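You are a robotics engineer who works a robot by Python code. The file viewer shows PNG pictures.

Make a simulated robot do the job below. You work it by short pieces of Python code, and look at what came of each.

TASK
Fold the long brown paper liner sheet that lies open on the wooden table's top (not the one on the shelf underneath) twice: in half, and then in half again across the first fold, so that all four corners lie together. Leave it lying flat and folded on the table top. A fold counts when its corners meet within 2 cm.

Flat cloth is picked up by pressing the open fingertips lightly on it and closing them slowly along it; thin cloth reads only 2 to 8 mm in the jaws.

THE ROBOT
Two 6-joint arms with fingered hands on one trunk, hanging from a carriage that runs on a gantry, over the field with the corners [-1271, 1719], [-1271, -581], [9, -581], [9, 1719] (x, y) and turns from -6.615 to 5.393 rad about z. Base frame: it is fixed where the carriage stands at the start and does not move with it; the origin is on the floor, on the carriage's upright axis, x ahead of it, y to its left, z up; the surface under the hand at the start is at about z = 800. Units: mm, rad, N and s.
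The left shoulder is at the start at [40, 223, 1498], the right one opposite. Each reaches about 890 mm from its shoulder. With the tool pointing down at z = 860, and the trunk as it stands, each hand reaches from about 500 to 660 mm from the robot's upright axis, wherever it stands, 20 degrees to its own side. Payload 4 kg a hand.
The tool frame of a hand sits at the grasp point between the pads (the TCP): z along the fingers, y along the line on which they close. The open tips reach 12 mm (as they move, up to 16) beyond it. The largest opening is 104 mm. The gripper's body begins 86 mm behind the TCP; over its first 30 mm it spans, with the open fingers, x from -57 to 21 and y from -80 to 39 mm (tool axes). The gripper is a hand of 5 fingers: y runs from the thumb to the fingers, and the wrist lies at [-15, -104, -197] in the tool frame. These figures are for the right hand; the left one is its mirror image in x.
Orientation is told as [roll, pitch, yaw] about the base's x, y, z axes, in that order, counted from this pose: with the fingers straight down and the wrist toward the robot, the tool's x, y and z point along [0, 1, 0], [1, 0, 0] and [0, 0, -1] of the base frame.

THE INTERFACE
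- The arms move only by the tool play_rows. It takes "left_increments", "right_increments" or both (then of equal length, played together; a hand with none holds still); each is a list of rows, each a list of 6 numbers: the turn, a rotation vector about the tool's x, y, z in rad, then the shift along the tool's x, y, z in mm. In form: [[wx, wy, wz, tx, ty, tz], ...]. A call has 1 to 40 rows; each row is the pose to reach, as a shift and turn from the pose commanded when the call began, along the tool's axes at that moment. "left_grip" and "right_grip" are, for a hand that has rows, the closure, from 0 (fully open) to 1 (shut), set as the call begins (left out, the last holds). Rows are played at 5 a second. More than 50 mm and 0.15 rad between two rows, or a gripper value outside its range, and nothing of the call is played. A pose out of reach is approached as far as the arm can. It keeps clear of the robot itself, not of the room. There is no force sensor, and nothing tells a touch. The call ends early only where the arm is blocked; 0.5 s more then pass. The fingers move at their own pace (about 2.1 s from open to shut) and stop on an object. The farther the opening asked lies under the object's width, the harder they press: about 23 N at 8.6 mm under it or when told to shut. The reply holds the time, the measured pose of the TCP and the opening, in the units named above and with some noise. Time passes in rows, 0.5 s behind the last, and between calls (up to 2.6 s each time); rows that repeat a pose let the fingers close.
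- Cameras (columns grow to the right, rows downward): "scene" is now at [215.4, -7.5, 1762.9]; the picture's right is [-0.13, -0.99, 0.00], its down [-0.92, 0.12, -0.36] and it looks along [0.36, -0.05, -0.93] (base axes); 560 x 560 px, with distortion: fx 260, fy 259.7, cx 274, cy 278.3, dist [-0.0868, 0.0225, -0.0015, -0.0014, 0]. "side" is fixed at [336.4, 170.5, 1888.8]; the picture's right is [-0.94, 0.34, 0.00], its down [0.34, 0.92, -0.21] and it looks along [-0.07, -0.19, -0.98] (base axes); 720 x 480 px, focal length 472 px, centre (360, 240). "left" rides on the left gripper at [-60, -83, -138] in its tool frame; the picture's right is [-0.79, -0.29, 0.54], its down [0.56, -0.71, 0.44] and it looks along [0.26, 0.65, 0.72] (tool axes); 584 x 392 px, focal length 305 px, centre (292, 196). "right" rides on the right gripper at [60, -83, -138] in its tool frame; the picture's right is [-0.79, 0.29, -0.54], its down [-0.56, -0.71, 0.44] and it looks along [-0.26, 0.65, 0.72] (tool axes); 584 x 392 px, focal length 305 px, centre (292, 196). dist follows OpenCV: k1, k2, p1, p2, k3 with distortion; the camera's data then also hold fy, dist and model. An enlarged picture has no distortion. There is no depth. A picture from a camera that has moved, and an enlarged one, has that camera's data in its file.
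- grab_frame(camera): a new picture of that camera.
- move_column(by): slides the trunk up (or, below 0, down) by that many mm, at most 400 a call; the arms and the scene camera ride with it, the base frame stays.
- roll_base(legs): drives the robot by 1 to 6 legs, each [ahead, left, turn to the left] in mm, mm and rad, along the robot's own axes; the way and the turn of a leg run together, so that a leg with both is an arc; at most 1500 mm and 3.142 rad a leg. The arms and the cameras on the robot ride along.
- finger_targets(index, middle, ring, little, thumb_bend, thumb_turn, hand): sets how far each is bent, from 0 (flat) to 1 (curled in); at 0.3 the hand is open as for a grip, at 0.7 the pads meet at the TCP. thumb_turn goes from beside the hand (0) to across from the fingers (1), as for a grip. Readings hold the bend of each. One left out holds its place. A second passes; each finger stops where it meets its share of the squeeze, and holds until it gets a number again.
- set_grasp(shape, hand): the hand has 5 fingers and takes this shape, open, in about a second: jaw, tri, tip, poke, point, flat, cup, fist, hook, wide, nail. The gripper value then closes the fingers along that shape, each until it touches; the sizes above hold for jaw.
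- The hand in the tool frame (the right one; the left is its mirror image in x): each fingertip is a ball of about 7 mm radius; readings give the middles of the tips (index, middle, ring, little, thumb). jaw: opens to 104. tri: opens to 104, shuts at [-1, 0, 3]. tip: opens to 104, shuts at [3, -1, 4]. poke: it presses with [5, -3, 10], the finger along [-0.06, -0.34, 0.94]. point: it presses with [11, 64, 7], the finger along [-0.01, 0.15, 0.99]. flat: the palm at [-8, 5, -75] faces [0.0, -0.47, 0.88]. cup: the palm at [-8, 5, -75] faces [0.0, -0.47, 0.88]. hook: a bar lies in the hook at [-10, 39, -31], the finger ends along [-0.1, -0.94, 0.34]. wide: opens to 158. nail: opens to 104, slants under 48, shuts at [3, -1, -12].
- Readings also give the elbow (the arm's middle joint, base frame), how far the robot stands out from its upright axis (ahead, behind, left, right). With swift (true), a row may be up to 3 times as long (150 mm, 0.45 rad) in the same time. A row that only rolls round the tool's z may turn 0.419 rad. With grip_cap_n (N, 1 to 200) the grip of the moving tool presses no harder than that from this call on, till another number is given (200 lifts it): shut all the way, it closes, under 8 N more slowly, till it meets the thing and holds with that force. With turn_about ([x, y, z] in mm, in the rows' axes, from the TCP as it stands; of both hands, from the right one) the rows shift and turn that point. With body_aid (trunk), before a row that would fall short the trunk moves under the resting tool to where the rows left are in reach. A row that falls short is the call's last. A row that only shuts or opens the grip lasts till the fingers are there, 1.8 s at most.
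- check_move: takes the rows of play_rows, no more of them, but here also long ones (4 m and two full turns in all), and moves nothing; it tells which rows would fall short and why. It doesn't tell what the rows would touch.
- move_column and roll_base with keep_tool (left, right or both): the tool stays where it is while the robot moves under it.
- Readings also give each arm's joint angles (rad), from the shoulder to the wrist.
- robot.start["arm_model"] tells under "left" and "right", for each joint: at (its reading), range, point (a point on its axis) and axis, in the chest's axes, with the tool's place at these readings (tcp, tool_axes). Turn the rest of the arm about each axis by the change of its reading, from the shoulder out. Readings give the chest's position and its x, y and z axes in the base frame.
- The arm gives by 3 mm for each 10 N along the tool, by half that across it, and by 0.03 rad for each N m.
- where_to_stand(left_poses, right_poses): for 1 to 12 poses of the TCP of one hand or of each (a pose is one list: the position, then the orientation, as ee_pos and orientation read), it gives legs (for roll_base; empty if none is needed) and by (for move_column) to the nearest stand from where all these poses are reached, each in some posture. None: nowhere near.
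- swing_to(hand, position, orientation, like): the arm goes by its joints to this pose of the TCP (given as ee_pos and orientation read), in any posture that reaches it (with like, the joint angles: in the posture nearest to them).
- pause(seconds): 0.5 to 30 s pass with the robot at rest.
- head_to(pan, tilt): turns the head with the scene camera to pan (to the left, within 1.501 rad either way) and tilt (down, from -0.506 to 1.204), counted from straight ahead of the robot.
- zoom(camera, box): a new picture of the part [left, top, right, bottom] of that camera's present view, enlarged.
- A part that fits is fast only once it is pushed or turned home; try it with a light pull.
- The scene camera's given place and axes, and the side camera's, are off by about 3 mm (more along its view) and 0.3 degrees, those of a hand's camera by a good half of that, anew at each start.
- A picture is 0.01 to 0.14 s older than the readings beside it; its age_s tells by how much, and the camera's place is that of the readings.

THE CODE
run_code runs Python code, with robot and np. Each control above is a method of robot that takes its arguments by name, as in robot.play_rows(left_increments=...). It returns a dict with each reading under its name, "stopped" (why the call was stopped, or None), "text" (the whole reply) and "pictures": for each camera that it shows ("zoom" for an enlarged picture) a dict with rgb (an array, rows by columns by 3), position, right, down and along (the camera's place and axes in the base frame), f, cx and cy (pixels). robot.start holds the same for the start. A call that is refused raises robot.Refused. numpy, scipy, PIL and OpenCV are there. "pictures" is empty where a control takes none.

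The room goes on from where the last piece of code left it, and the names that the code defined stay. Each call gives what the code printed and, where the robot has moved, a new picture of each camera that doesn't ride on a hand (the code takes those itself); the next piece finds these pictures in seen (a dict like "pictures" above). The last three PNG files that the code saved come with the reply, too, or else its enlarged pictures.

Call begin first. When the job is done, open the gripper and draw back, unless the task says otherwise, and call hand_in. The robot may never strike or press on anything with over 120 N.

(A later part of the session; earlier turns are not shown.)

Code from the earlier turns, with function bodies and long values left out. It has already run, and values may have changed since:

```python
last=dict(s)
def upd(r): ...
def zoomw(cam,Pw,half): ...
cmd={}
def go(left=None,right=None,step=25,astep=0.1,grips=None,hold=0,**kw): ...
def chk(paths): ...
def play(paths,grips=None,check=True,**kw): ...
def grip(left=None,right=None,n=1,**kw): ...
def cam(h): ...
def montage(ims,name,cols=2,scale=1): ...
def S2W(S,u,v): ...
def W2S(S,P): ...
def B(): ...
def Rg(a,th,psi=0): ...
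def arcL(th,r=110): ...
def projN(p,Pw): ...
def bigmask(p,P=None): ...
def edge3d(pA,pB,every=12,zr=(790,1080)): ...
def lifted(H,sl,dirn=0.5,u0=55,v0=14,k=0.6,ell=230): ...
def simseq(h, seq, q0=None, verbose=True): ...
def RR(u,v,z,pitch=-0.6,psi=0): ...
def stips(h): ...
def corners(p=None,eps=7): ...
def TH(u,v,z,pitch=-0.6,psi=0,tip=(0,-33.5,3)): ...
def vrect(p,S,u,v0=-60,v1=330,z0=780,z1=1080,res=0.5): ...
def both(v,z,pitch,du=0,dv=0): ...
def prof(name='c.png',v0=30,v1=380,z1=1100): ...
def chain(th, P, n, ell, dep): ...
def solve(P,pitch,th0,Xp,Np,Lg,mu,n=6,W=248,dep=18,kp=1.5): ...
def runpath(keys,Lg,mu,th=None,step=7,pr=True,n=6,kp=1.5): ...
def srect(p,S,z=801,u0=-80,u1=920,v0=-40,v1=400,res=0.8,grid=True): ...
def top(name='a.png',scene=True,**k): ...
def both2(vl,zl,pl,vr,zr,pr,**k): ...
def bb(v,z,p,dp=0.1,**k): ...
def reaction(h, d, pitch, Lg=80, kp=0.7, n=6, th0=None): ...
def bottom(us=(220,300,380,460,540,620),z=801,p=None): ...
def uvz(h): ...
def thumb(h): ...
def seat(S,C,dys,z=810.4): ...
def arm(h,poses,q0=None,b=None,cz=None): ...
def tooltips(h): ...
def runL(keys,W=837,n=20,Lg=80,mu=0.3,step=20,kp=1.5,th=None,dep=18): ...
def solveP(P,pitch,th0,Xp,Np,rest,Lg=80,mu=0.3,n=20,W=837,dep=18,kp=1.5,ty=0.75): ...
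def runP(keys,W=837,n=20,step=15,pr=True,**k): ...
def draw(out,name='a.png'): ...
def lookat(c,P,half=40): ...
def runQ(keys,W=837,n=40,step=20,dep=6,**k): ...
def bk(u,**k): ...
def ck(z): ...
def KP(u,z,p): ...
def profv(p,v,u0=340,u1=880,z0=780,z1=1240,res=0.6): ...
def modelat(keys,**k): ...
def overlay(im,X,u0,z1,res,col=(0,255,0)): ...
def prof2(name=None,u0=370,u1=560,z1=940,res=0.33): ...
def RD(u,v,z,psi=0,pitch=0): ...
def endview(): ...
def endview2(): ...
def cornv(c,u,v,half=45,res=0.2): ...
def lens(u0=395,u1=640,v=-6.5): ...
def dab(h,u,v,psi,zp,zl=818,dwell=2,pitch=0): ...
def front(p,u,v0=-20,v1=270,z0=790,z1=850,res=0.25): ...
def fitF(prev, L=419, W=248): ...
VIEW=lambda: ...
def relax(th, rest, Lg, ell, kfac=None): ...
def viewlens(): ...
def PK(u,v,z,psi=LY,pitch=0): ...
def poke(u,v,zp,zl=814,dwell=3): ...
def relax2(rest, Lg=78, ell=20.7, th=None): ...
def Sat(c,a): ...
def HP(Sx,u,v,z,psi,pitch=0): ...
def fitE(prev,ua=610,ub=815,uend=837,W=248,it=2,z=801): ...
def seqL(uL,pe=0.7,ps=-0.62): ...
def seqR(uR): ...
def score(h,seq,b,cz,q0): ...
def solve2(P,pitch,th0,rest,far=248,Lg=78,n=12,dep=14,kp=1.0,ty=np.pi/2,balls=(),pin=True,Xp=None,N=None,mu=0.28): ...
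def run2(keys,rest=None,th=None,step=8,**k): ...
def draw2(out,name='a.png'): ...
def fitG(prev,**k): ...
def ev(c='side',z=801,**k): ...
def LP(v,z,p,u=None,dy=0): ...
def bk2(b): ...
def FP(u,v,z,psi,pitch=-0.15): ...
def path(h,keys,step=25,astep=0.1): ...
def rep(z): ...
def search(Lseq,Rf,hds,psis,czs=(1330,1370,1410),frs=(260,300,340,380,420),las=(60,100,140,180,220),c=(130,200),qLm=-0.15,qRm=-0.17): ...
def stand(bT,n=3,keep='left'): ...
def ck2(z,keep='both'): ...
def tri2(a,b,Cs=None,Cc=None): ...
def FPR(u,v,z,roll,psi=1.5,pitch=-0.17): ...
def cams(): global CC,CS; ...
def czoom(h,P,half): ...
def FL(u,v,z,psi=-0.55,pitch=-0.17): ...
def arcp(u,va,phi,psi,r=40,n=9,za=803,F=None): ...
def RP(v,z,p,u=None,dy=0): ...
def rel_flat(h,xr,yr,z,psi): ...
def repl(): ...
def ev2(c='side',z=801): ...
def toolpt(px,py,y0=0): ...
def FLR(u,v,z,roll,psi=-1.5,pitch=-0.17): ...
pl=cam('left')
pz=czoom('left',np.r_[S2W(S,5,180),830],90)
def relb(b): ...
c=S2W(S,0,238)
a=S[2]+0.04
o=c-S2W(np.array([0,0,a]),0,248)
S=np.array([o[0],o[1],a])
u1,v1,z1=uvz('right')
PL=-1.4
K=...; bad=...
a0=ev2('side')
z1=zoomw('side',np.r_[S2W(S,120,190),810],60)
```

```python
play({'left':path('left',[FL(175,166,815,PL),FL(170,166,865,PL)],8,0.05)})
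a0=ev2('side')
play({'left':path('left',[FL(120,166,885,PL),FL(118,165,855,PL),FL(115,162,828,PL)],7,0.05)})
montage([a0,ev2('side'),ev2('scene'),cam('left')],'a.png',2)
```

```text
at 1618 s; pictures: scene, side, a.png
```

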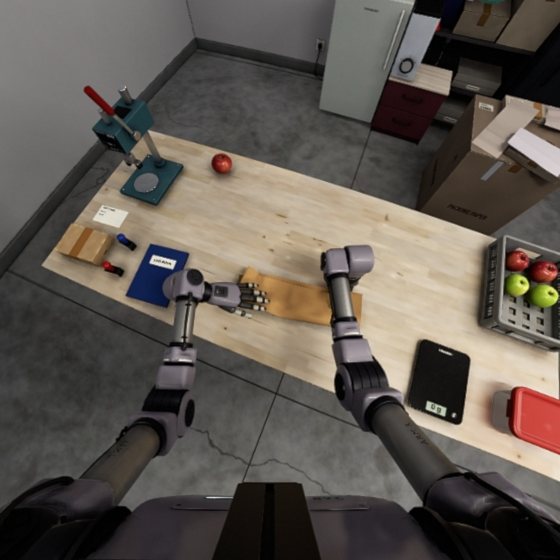

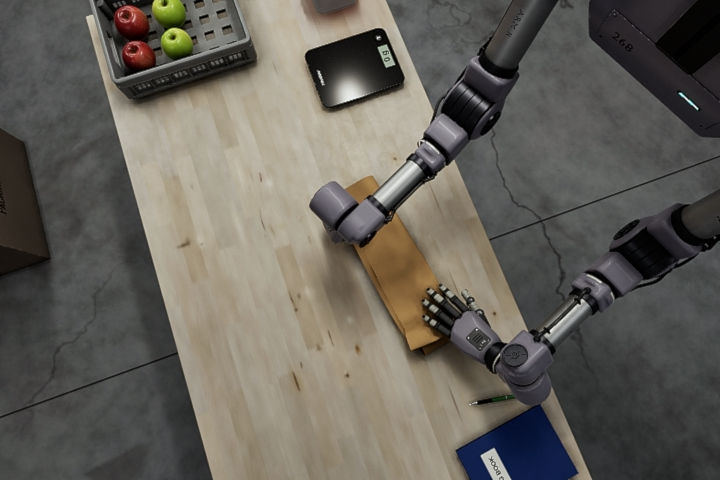

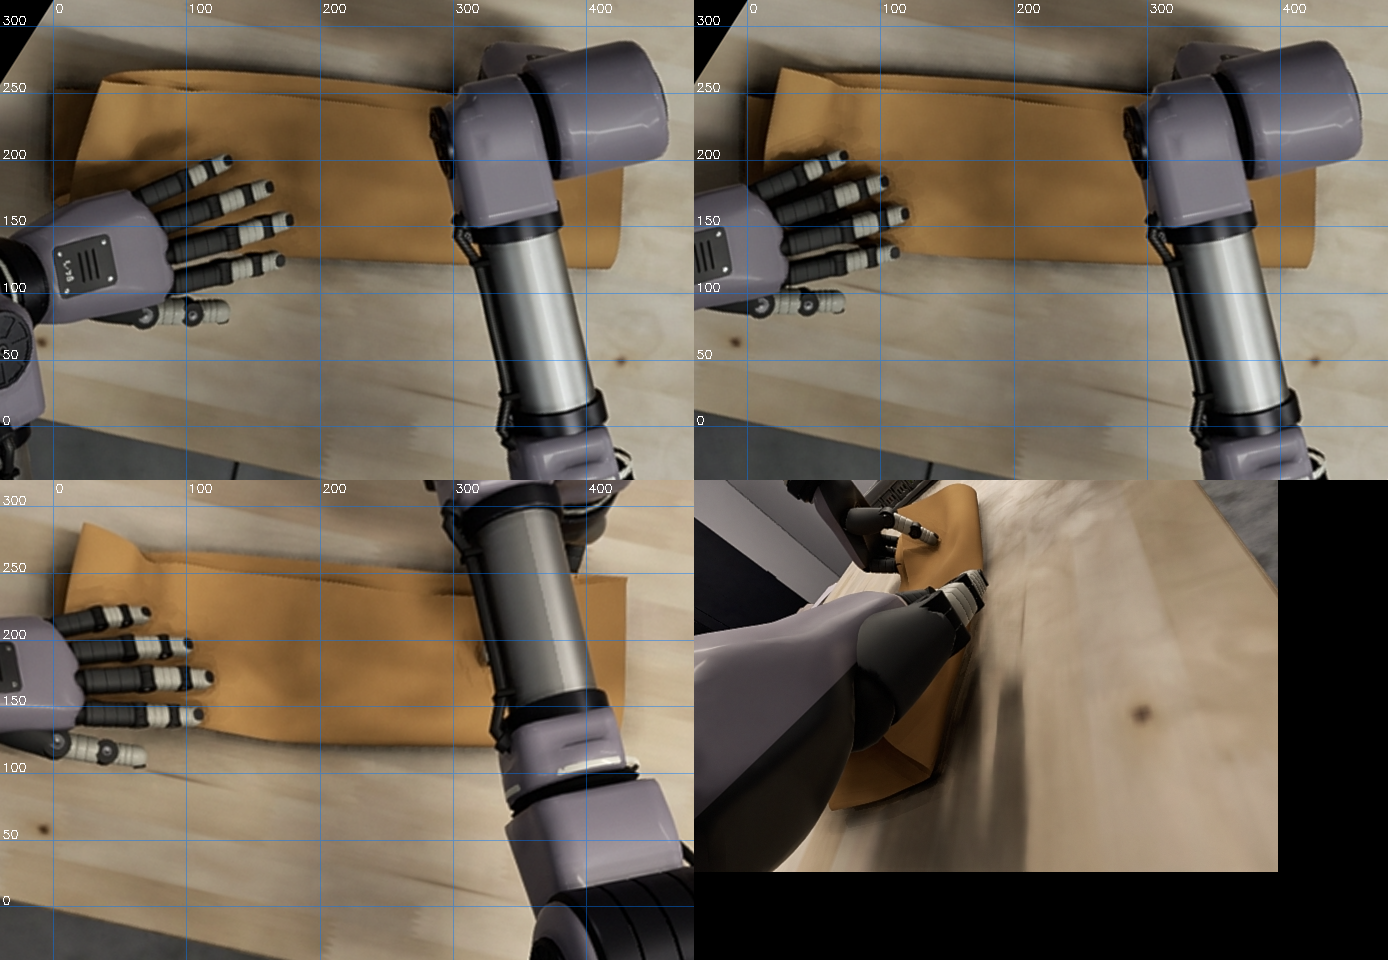

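```python
play({'left':path('left',[FL(113,156,820,PL),FL(113,156,799,PL)],3,0.05)+[FL(113,156,799,PL)]*10}); repl()
a0=ev2('side')
play({'left':path('left',[FL(113,156,815,PL),FL(108,160,862,PL),FL(66,163,880,PL)],8,0.05)})
a1=ev2('side')
play({'left':path('left',[FL(66,162,855,PL),FL(62,156,828,PL)],6,0.05)})
montage([a0,a1,ev2('side'),ev2('scene'),cam('left')],'a.png',2)
```

```text
3.1 [[106.0, 129.0, 812.0], [114.0, 155.0, 811.0], [99.0, 178.0, 812.0], [70.0, 198.0, 818.0], [68.0, 97.0, 824.0]] [0.0, 0.0, 0.0, 0.01, 0.7, 0.0] [0.01, -0.195, -1.187]
at 1629 s; pictures: scene, side, a.png
```

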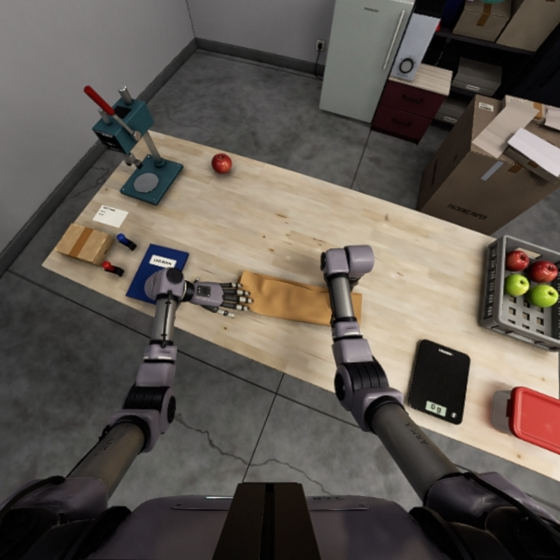

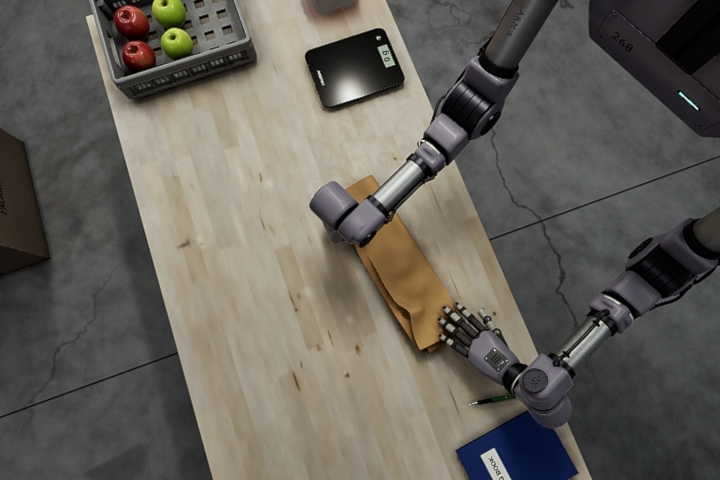

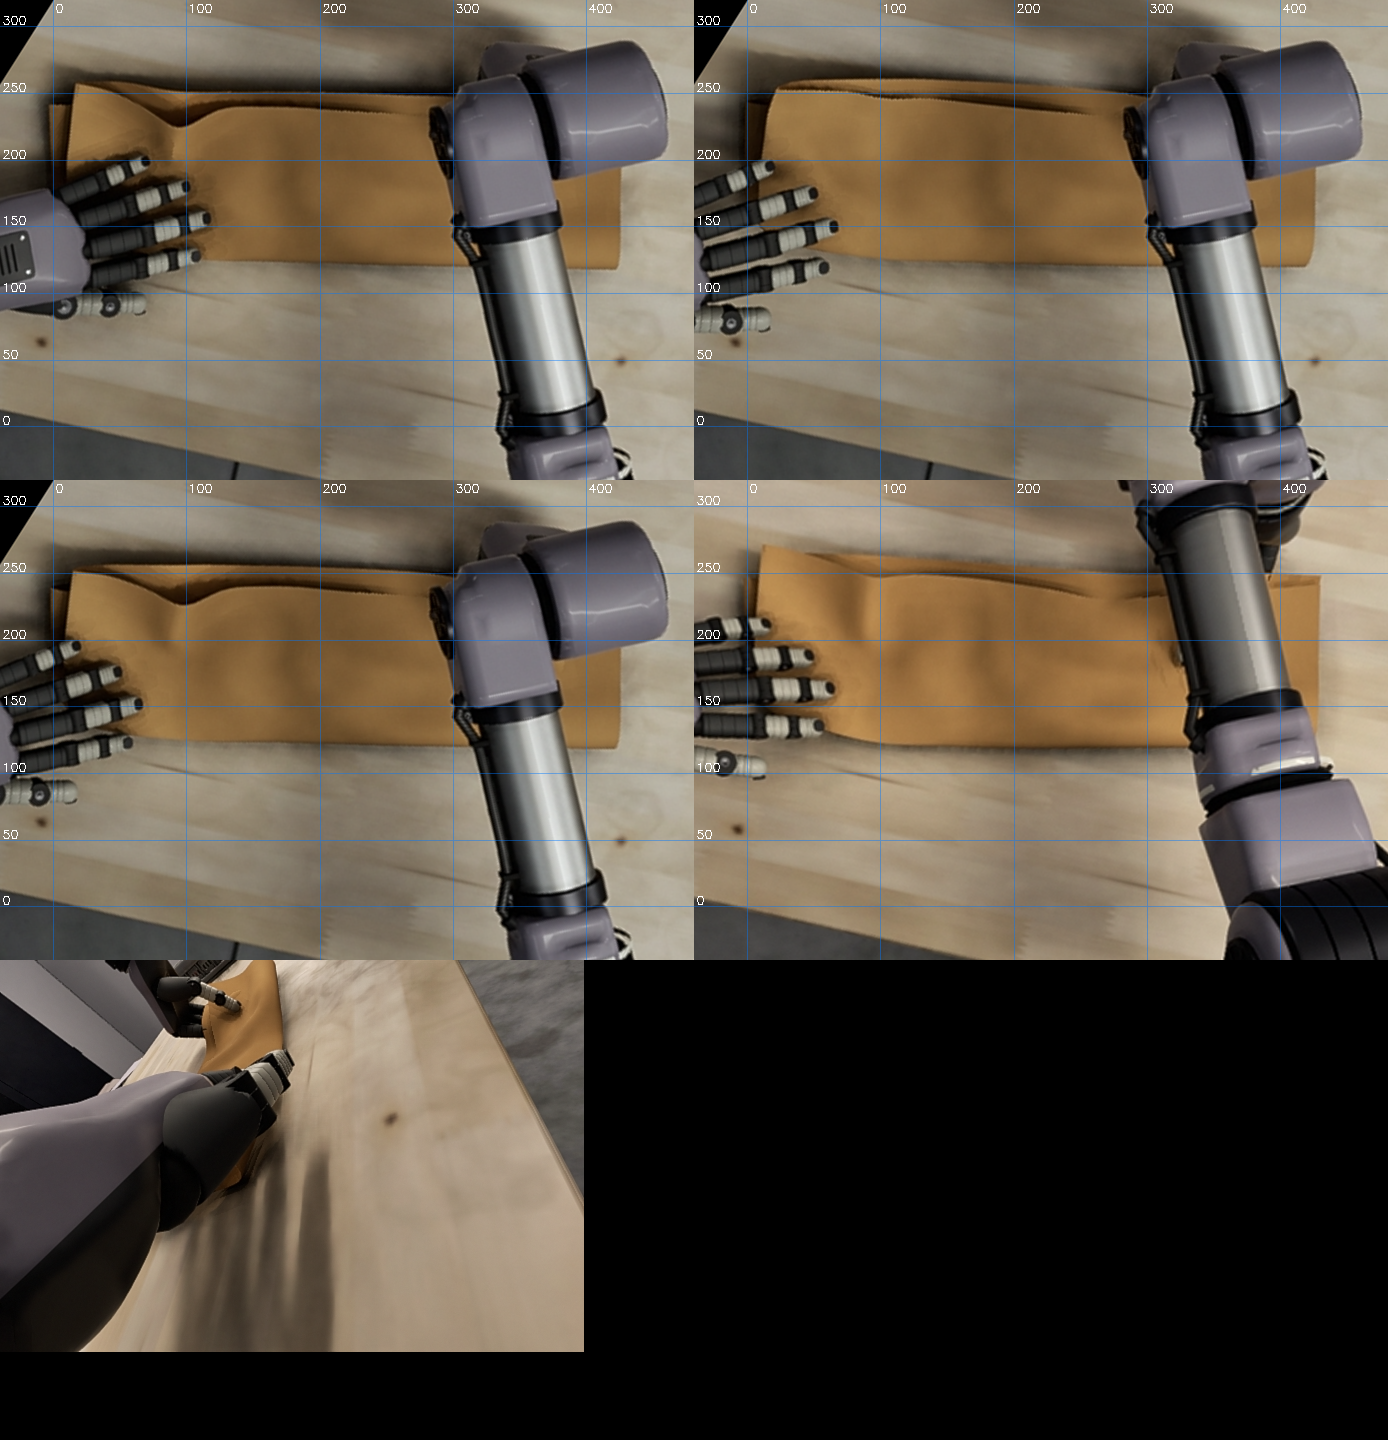

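```python
play({'left':path('left',[FL(57,150,818,PL),FL(56,150,799,PL)],3,0.05)+[FL(56,150,799,PL)]*10}); repl()
a0=ev2('side')
play({'left':path('left',[FL(56,150,815,PL),FL(52,152,858,PL),FL(30,152,868,PL)],8,0.05)})
a1=ev2('side')
play({'left':path('left',[FL(30,151,845,PL),FL(26,146,822,PL)],6,0.05)})
z1=zoomw('side',np.r_[S2W(S,60,180),810],50)
montage([a0,a1,ev2('side'),z1],'a.png',2)
```

```text
2.6 [[51.0, 124.0, 810.0], [58.0, 152.0, 810.0], [44.0, 174.0, 810.0], [15.0, 193.0, 816.0], [12.0, 93.0, 823.0]] [0.0, 0.0, 0.0, 0.0, 0.7, 0.0] [0.003, -0.185, -1.186]
at 1638 s; pictures: scene, side, a.png
```

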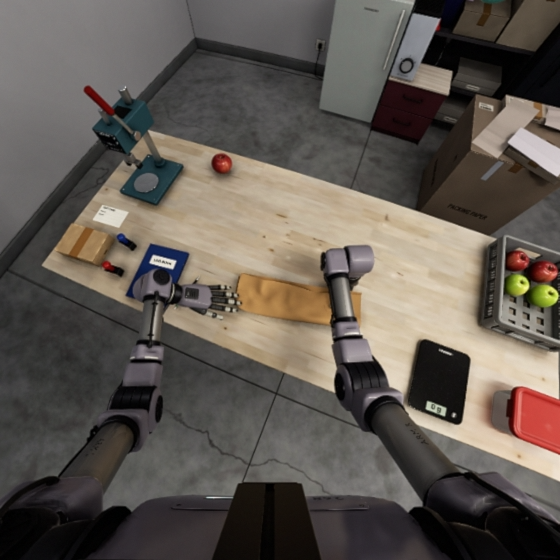

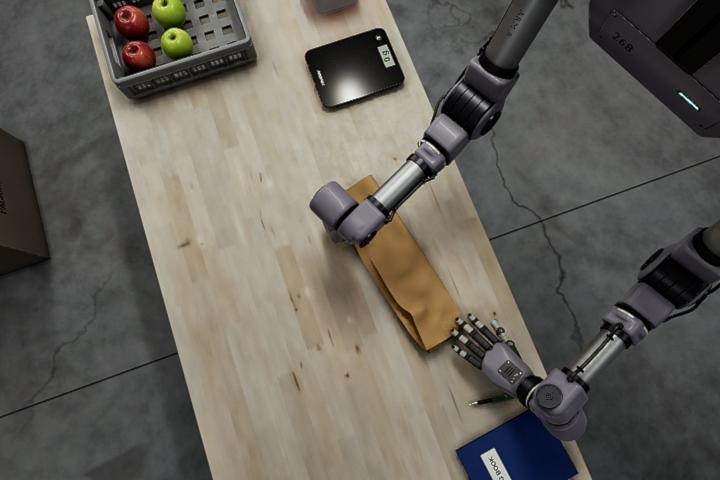

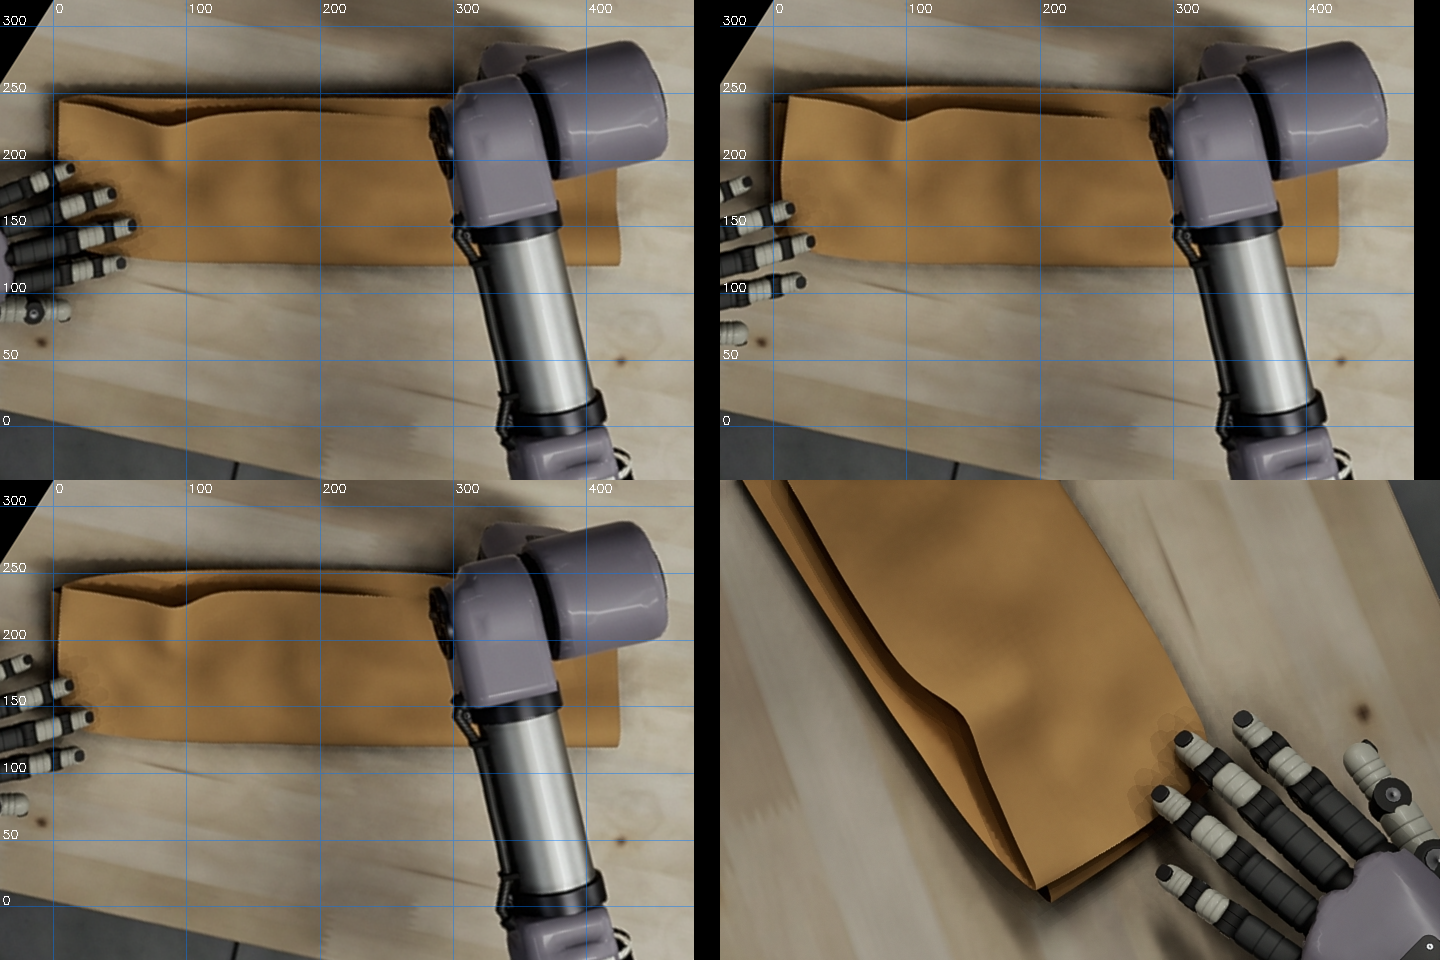

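```python
play({'left':path('left',[FL(23,143,812,PL),FL(22,143,799,PL)],3,0.05)+[FL(22,143,799,PL)]*12}); repl()
a0=ev2('side')
play({'left':path('left',[FL(22,143,815,PL),FL(18,146,865,PL)],8,0.05)})
play({'left':path('left',[FL(-50,250,885,-1.35,-0.42)],15)})
pl=cam('left'); pz=czoom('left',np.r_[S2W(S,5,185),820],90)
montage([a0,ev2('side'),ev2('scene'),pz,pl,front(pz,3,90,270,790,880,0.27)],'a.png',2)
```

```text
1.7 [[16.0, 116.0, 808.0], [23.0, 143.0, 809.0], [9.0, 166.0, 808.0], [-20.0, 186.0, 814.0], [-22.0, 84.0, 822.0]] [0.0, 0.0, 0.0, 0.01, 0.7, 0.0] [0.0, -0.183, -1.184]
Traceback (most recent call last):
  File "code241", line 4, in <module>
    play({'left':path('left',[FL(-50,250,885,-1.35,-0.42)],15)})
    ~~~~^^^^^^^^^^^^^^^^^^^^^^^^^^^^^^^^^^^^^^^^^^^^^^^^^^^^^^^^
  File "code9", line 12, in play
    if bad: raise RuntimeError('would fall short: %s'%bad)
            ^^^^^^^^^^^^^^^^^^^^^^^^^^^^^^^^^^^^^^^^^^^^^^
RuntimeError: would fall short: [('left hand would fall short', 'row 7, 8 (row 7: the arm is stretched; short by 11.0 mm and 0.017 rad; the last pose is in reach with the trunk moved by -150.0 mm; with body_aid the robot looks for a place from which the rows are in reach)')]
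at 1645 s; pictures: scene, side, 2792_zoom.png
```

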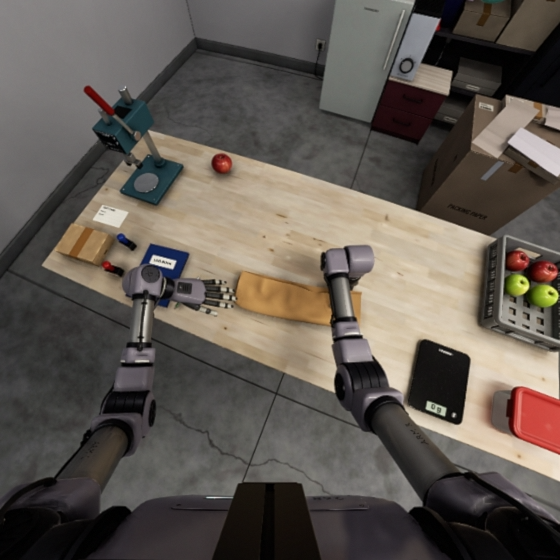

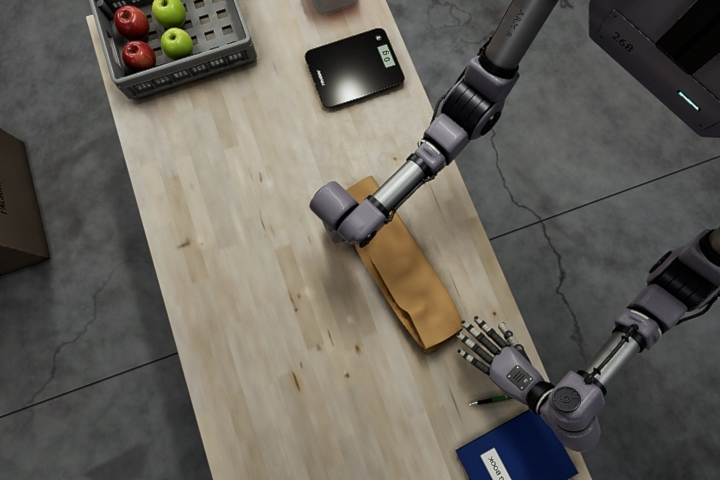

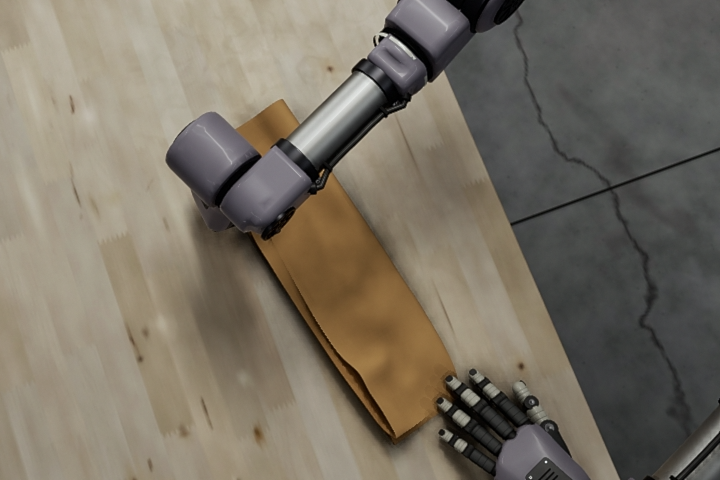

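```python
T=FL(-5,245,890,-1.1,-0.3)
print(np.round(arm('left',[T,T])[-1],2))
play({'left':path('left',[FL(10,160,895,PL),T],15)})
pl=cam('left'); pz=czoom('left',np.r_[S2W(S,5,185),820],110)
montage([ev2('side'),ev2('scene'),pl,pz,front(pz,3,90,270,790,880,0.27)],'a.png',2)
```

```text
[ 0.    0.33  0.61  0.32  0.23  0.    1.27  1.14 -1.39 -1.4 ]
at 1647 s; pictures: scene, side, a.png
```

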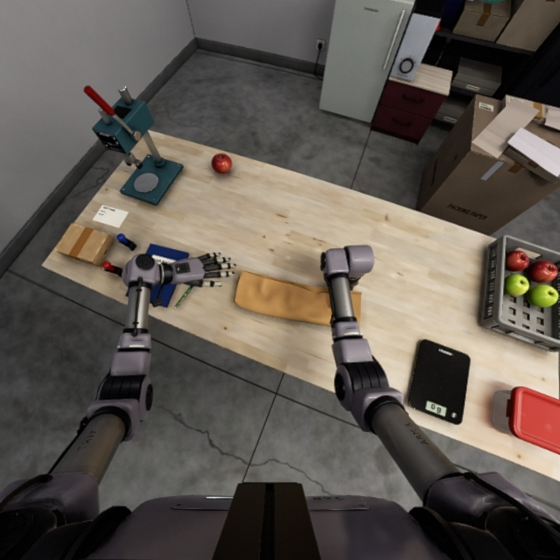

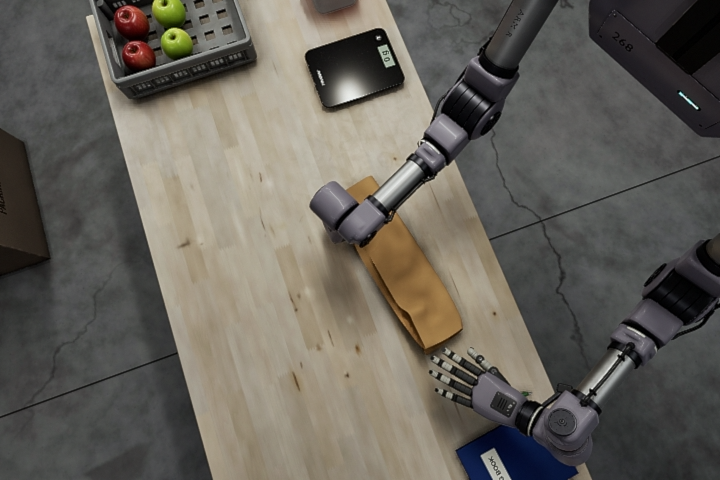

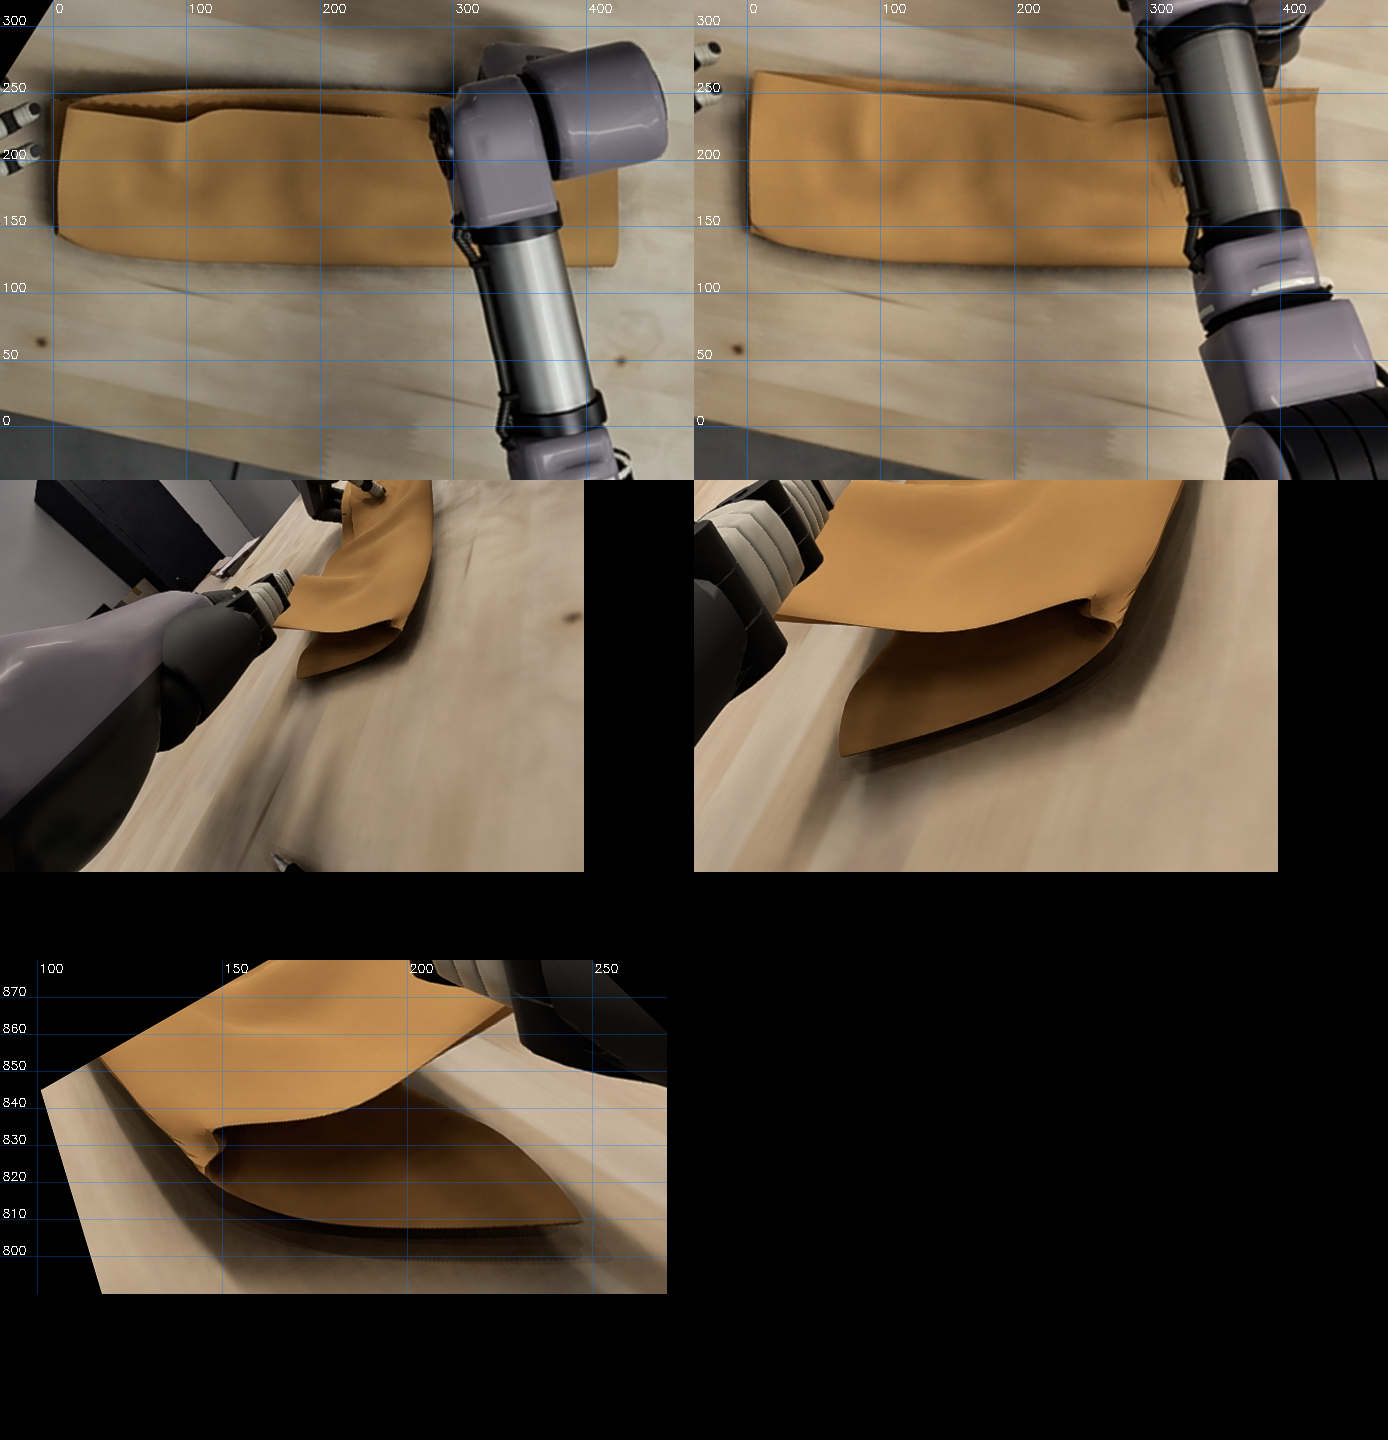

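```python
play({'left':path('left',[FL(60,170,900,PL),FL(165,160,880,PL),FL(175,160,840,PL)],15)})
play({'left':path('left',[FL(175,160,812,PL),FL(175,160,801,PL)],4)}); repl()
P,R=cmd['right']
go(right=(P+[0,0,12],R),step=4)
upd(robot.finger_targets(thumb_bend=0.5,hand='right'))
P,R=cmd['right']
d=np.r_[S2W(S,0,1)-S2W(S,0,0),0]
K=[(P+d*35+[0,0,10],R),(P+d*65+[0,0,45],R),RP(250,930,0.4,400)]
print(np.round(arm('right',K),2))
play({'right':path('right',K[:2],8)})
a0=ev2('side')
play({'right':path('right',K[2:],15)})
cams(); montage([a0,ev2('side'),ev2('scene'),cam('left')],'a.png',2)
```

```text
2.8 [[169.0, 134.0, 813.0], [175.0, 161.0, 811.0], [160.0, 184.0, 812.0], [132.0, 204.0, 818.0], [131.0, 103.0, 825.0]] [0.0, 0.0, 0.0, 0.01, 0.7, 0.0] [0.001, -0.187, -1.176]
[[ 0.    0.31  0.3   0.52 -0.1   0.    1.   -0.05 -1.63  0.33]
 [ 0.    0.29  0.31  0.62 -0.09  0.    0.94 -0.04 -1.67  0.33]
 [ 0.    0.46  0.29  0.32  0.01  0.    1.65 -0.03 -1.72  0.15]]
at 1660 s; pictures: scene, side, a.png
```

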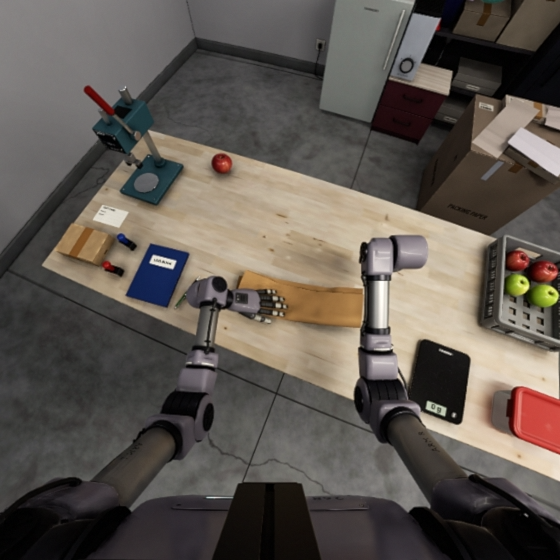

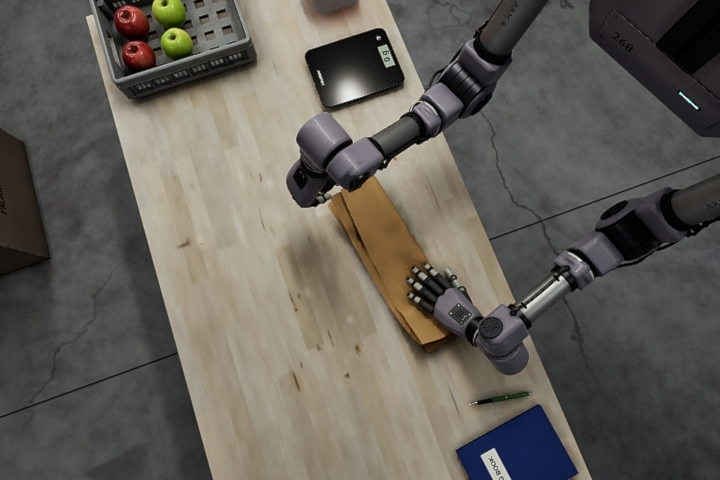

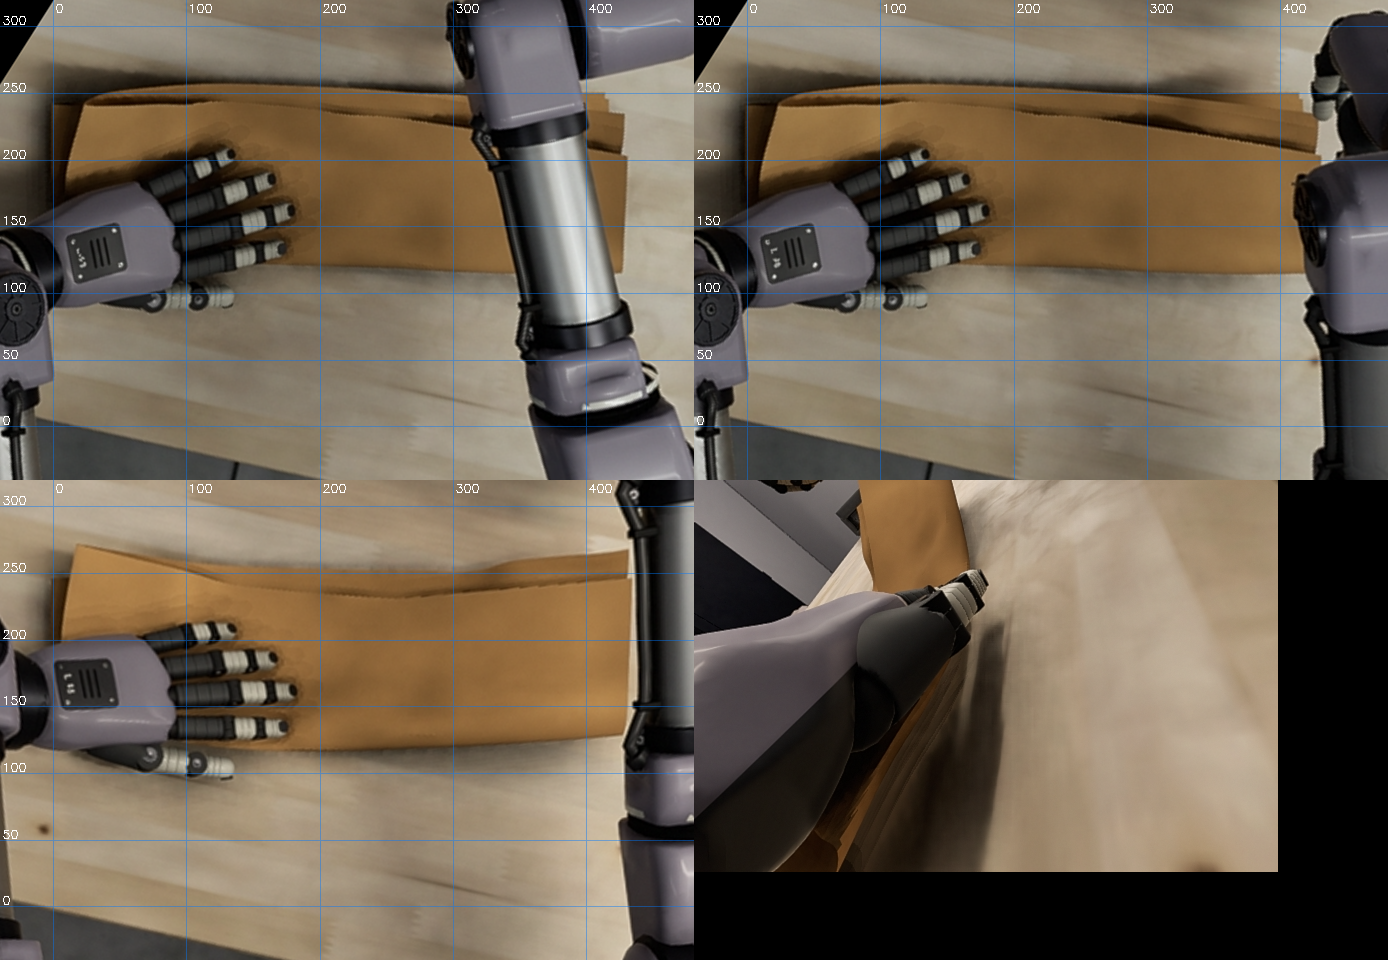

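```python
print(tri2((430,204),(434,246)),tri2((428,235),(432,267)),W2S(S,B()))
play({'right':path('right',[RP(200,960,0.0,470,0.7),FP(420,200,960,1.4,-0.17)],20,0.12)})
upd(robot.set_grasp(shape='flat',hand='right')); grip(right=0.4,n=4,grip_cap_n=200)
print(np.round(tooltips('right'),1).tolist(),last['right_bend'])
for ut in (225,250,280):
  for psi in (1.4,1.6):
    K=[FP(ut+10,160,915,psi,-0.17),FP(ut,158,850,psi,-0.17),FP(ut,158,800,psi,-0.17)]
    print(ut,psi,np.round(arm('right',K)[:,4],2),[b[1][:70] for b in chk({'right':path('right',K,25)})])
montage([cam('right')],'a.png',1)
```

```text
[407.  215.3 883.5   3.1] [410.9 241.8 864.5   3.3] (np.float64(206.01256267916017), np.float64(-281.89302432943197))
[[14.2, 95.6, -24.6], [-9.9, 102.6, -15.3], [-35.5, 96.6, -24.2], [-58.9, 74.5, -36.0], [40.9, 55.9, -46.7]] [0.0, 0.01, 0.0, 0.0, 0.7, 0.0]
225 1.4 [0.22 0.15 0.13] []
225 1.6 [0.23 0.16 0.14] []
250 1.4 [0.32 0.22 0.19] []
250 1.6 [0.31 0.23 0.19] []
280 1.4 [0.43 0.32 0.27] []
280 1.6 [0.41 0.31 0.26] []
at 1670 s; pictures: scene, side, a.png
```

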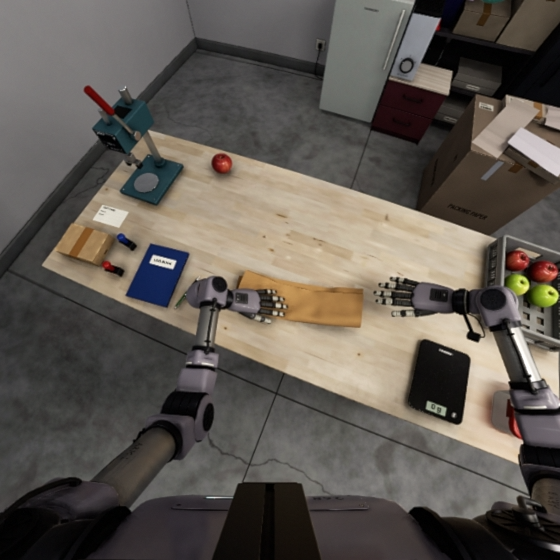

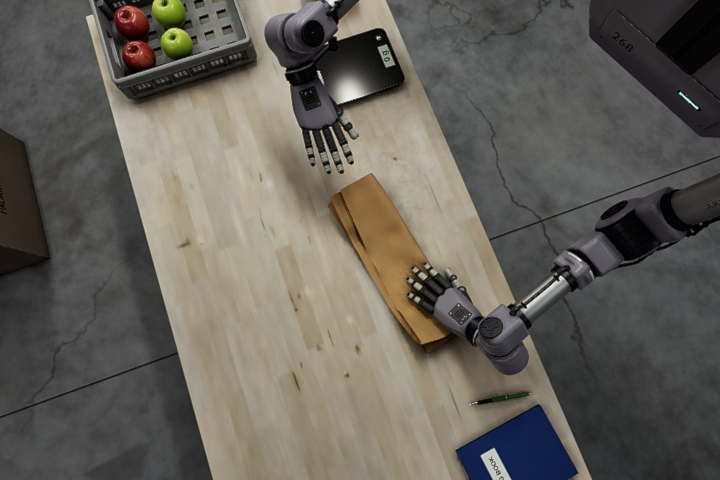

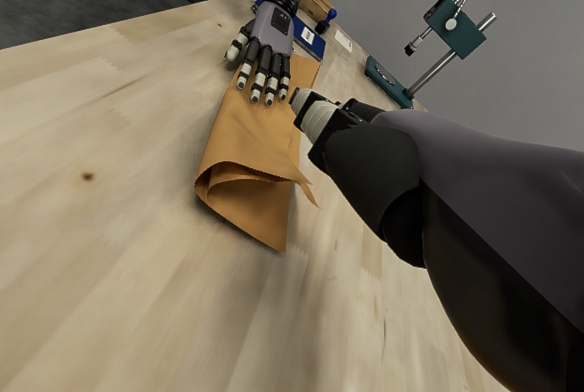

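```python
PR=1.5
def FR(u,v,z,psi=None,pitch=-0.17): return FP(u,v,z,PR if psi is None else psi,pitch)
play({'right':path('right',[FR(250,146,915)],25)})
play({'right':path('right',[FR(238,148,860),FR(236,155,824)],7)})
montage([ev2('side'),ev2('scene'),cam('right')],'a.png',2)
```

```text
at 1676 s; pictures: scene, side, a.png
```

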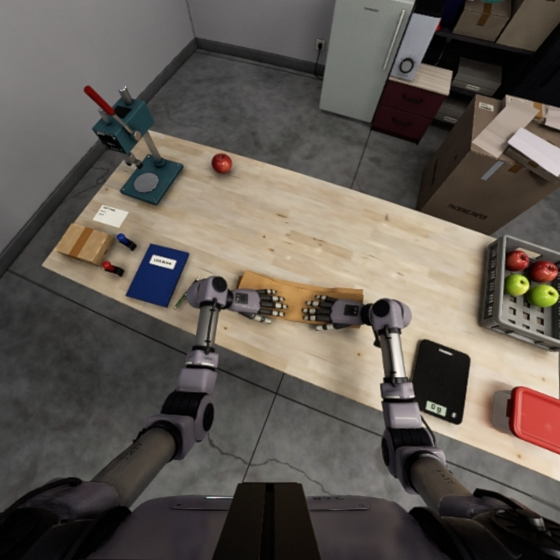

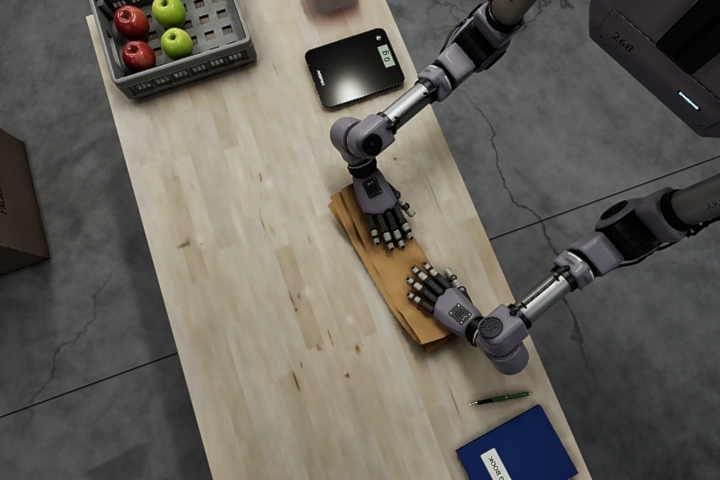

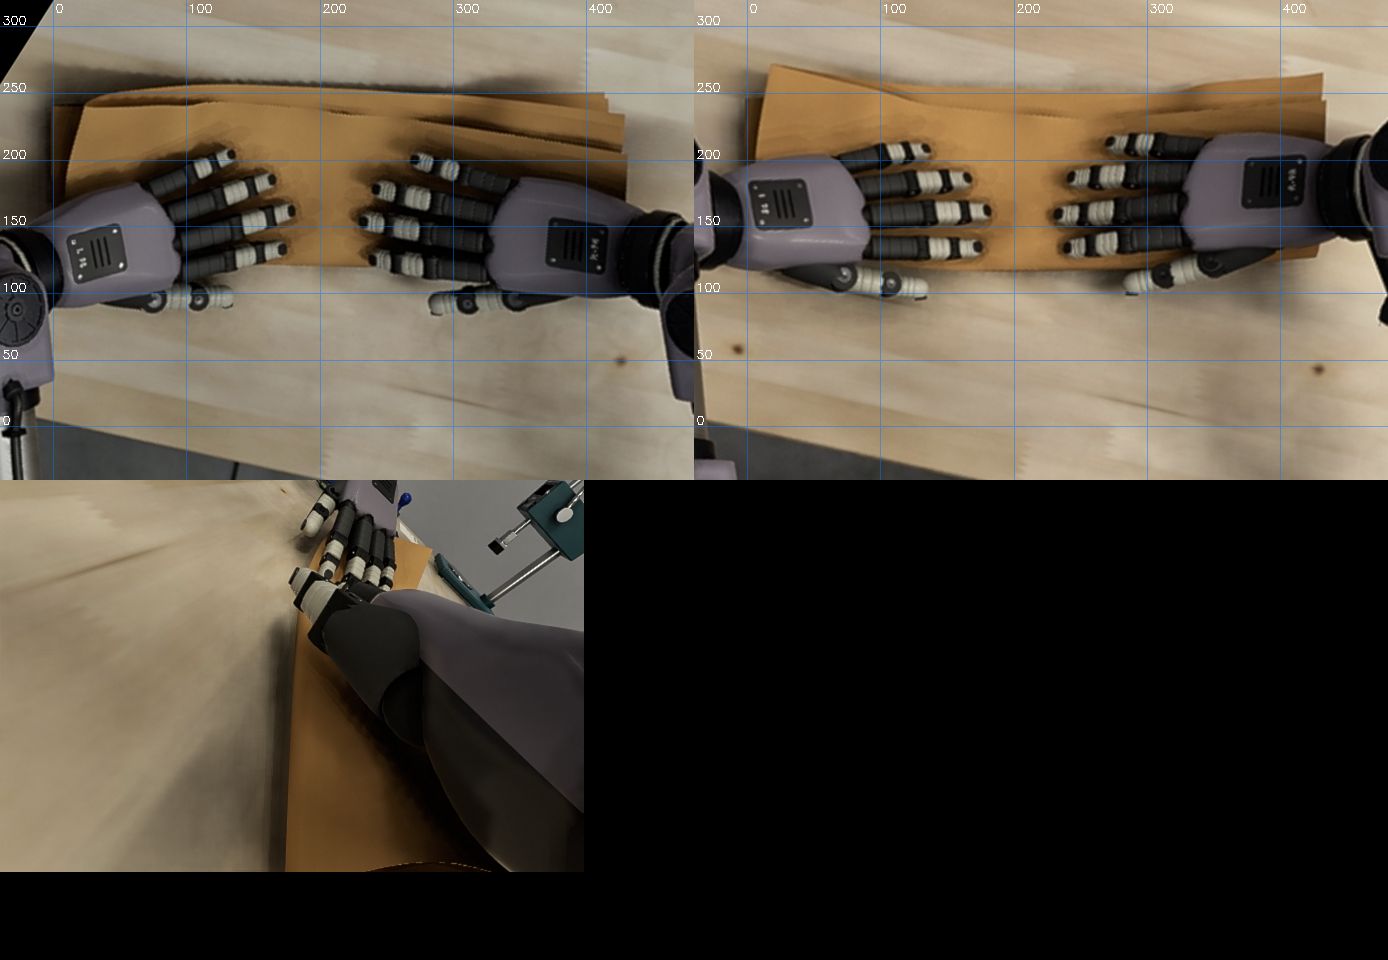

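```python
play({'right':path('right',[FR(236,162,816),FR(236,162,799)],3)+[FR(236,162,799)]*10}); rep(799)
a0=ev2('side')
play({'right':path('right',[FR(236,162,815),FR(245,156,858),FR(290,150,872)],8)})
a1=ev2('side')
play({'right':path('right',[FR(290,152,850),FR(290,160,824)],5)})
montage([a0,a1,ev2('side'),ev2('scene')],'a.png',2)
```

```text
799 3.0 [806. 807. 809. 817. 823.] [0.0, 0.0, 0.0, 0.0, 0.71, 0.0] [-0.002, -0.192, 1.72]
at 1687 s; pictures: scene, side, a.png
```

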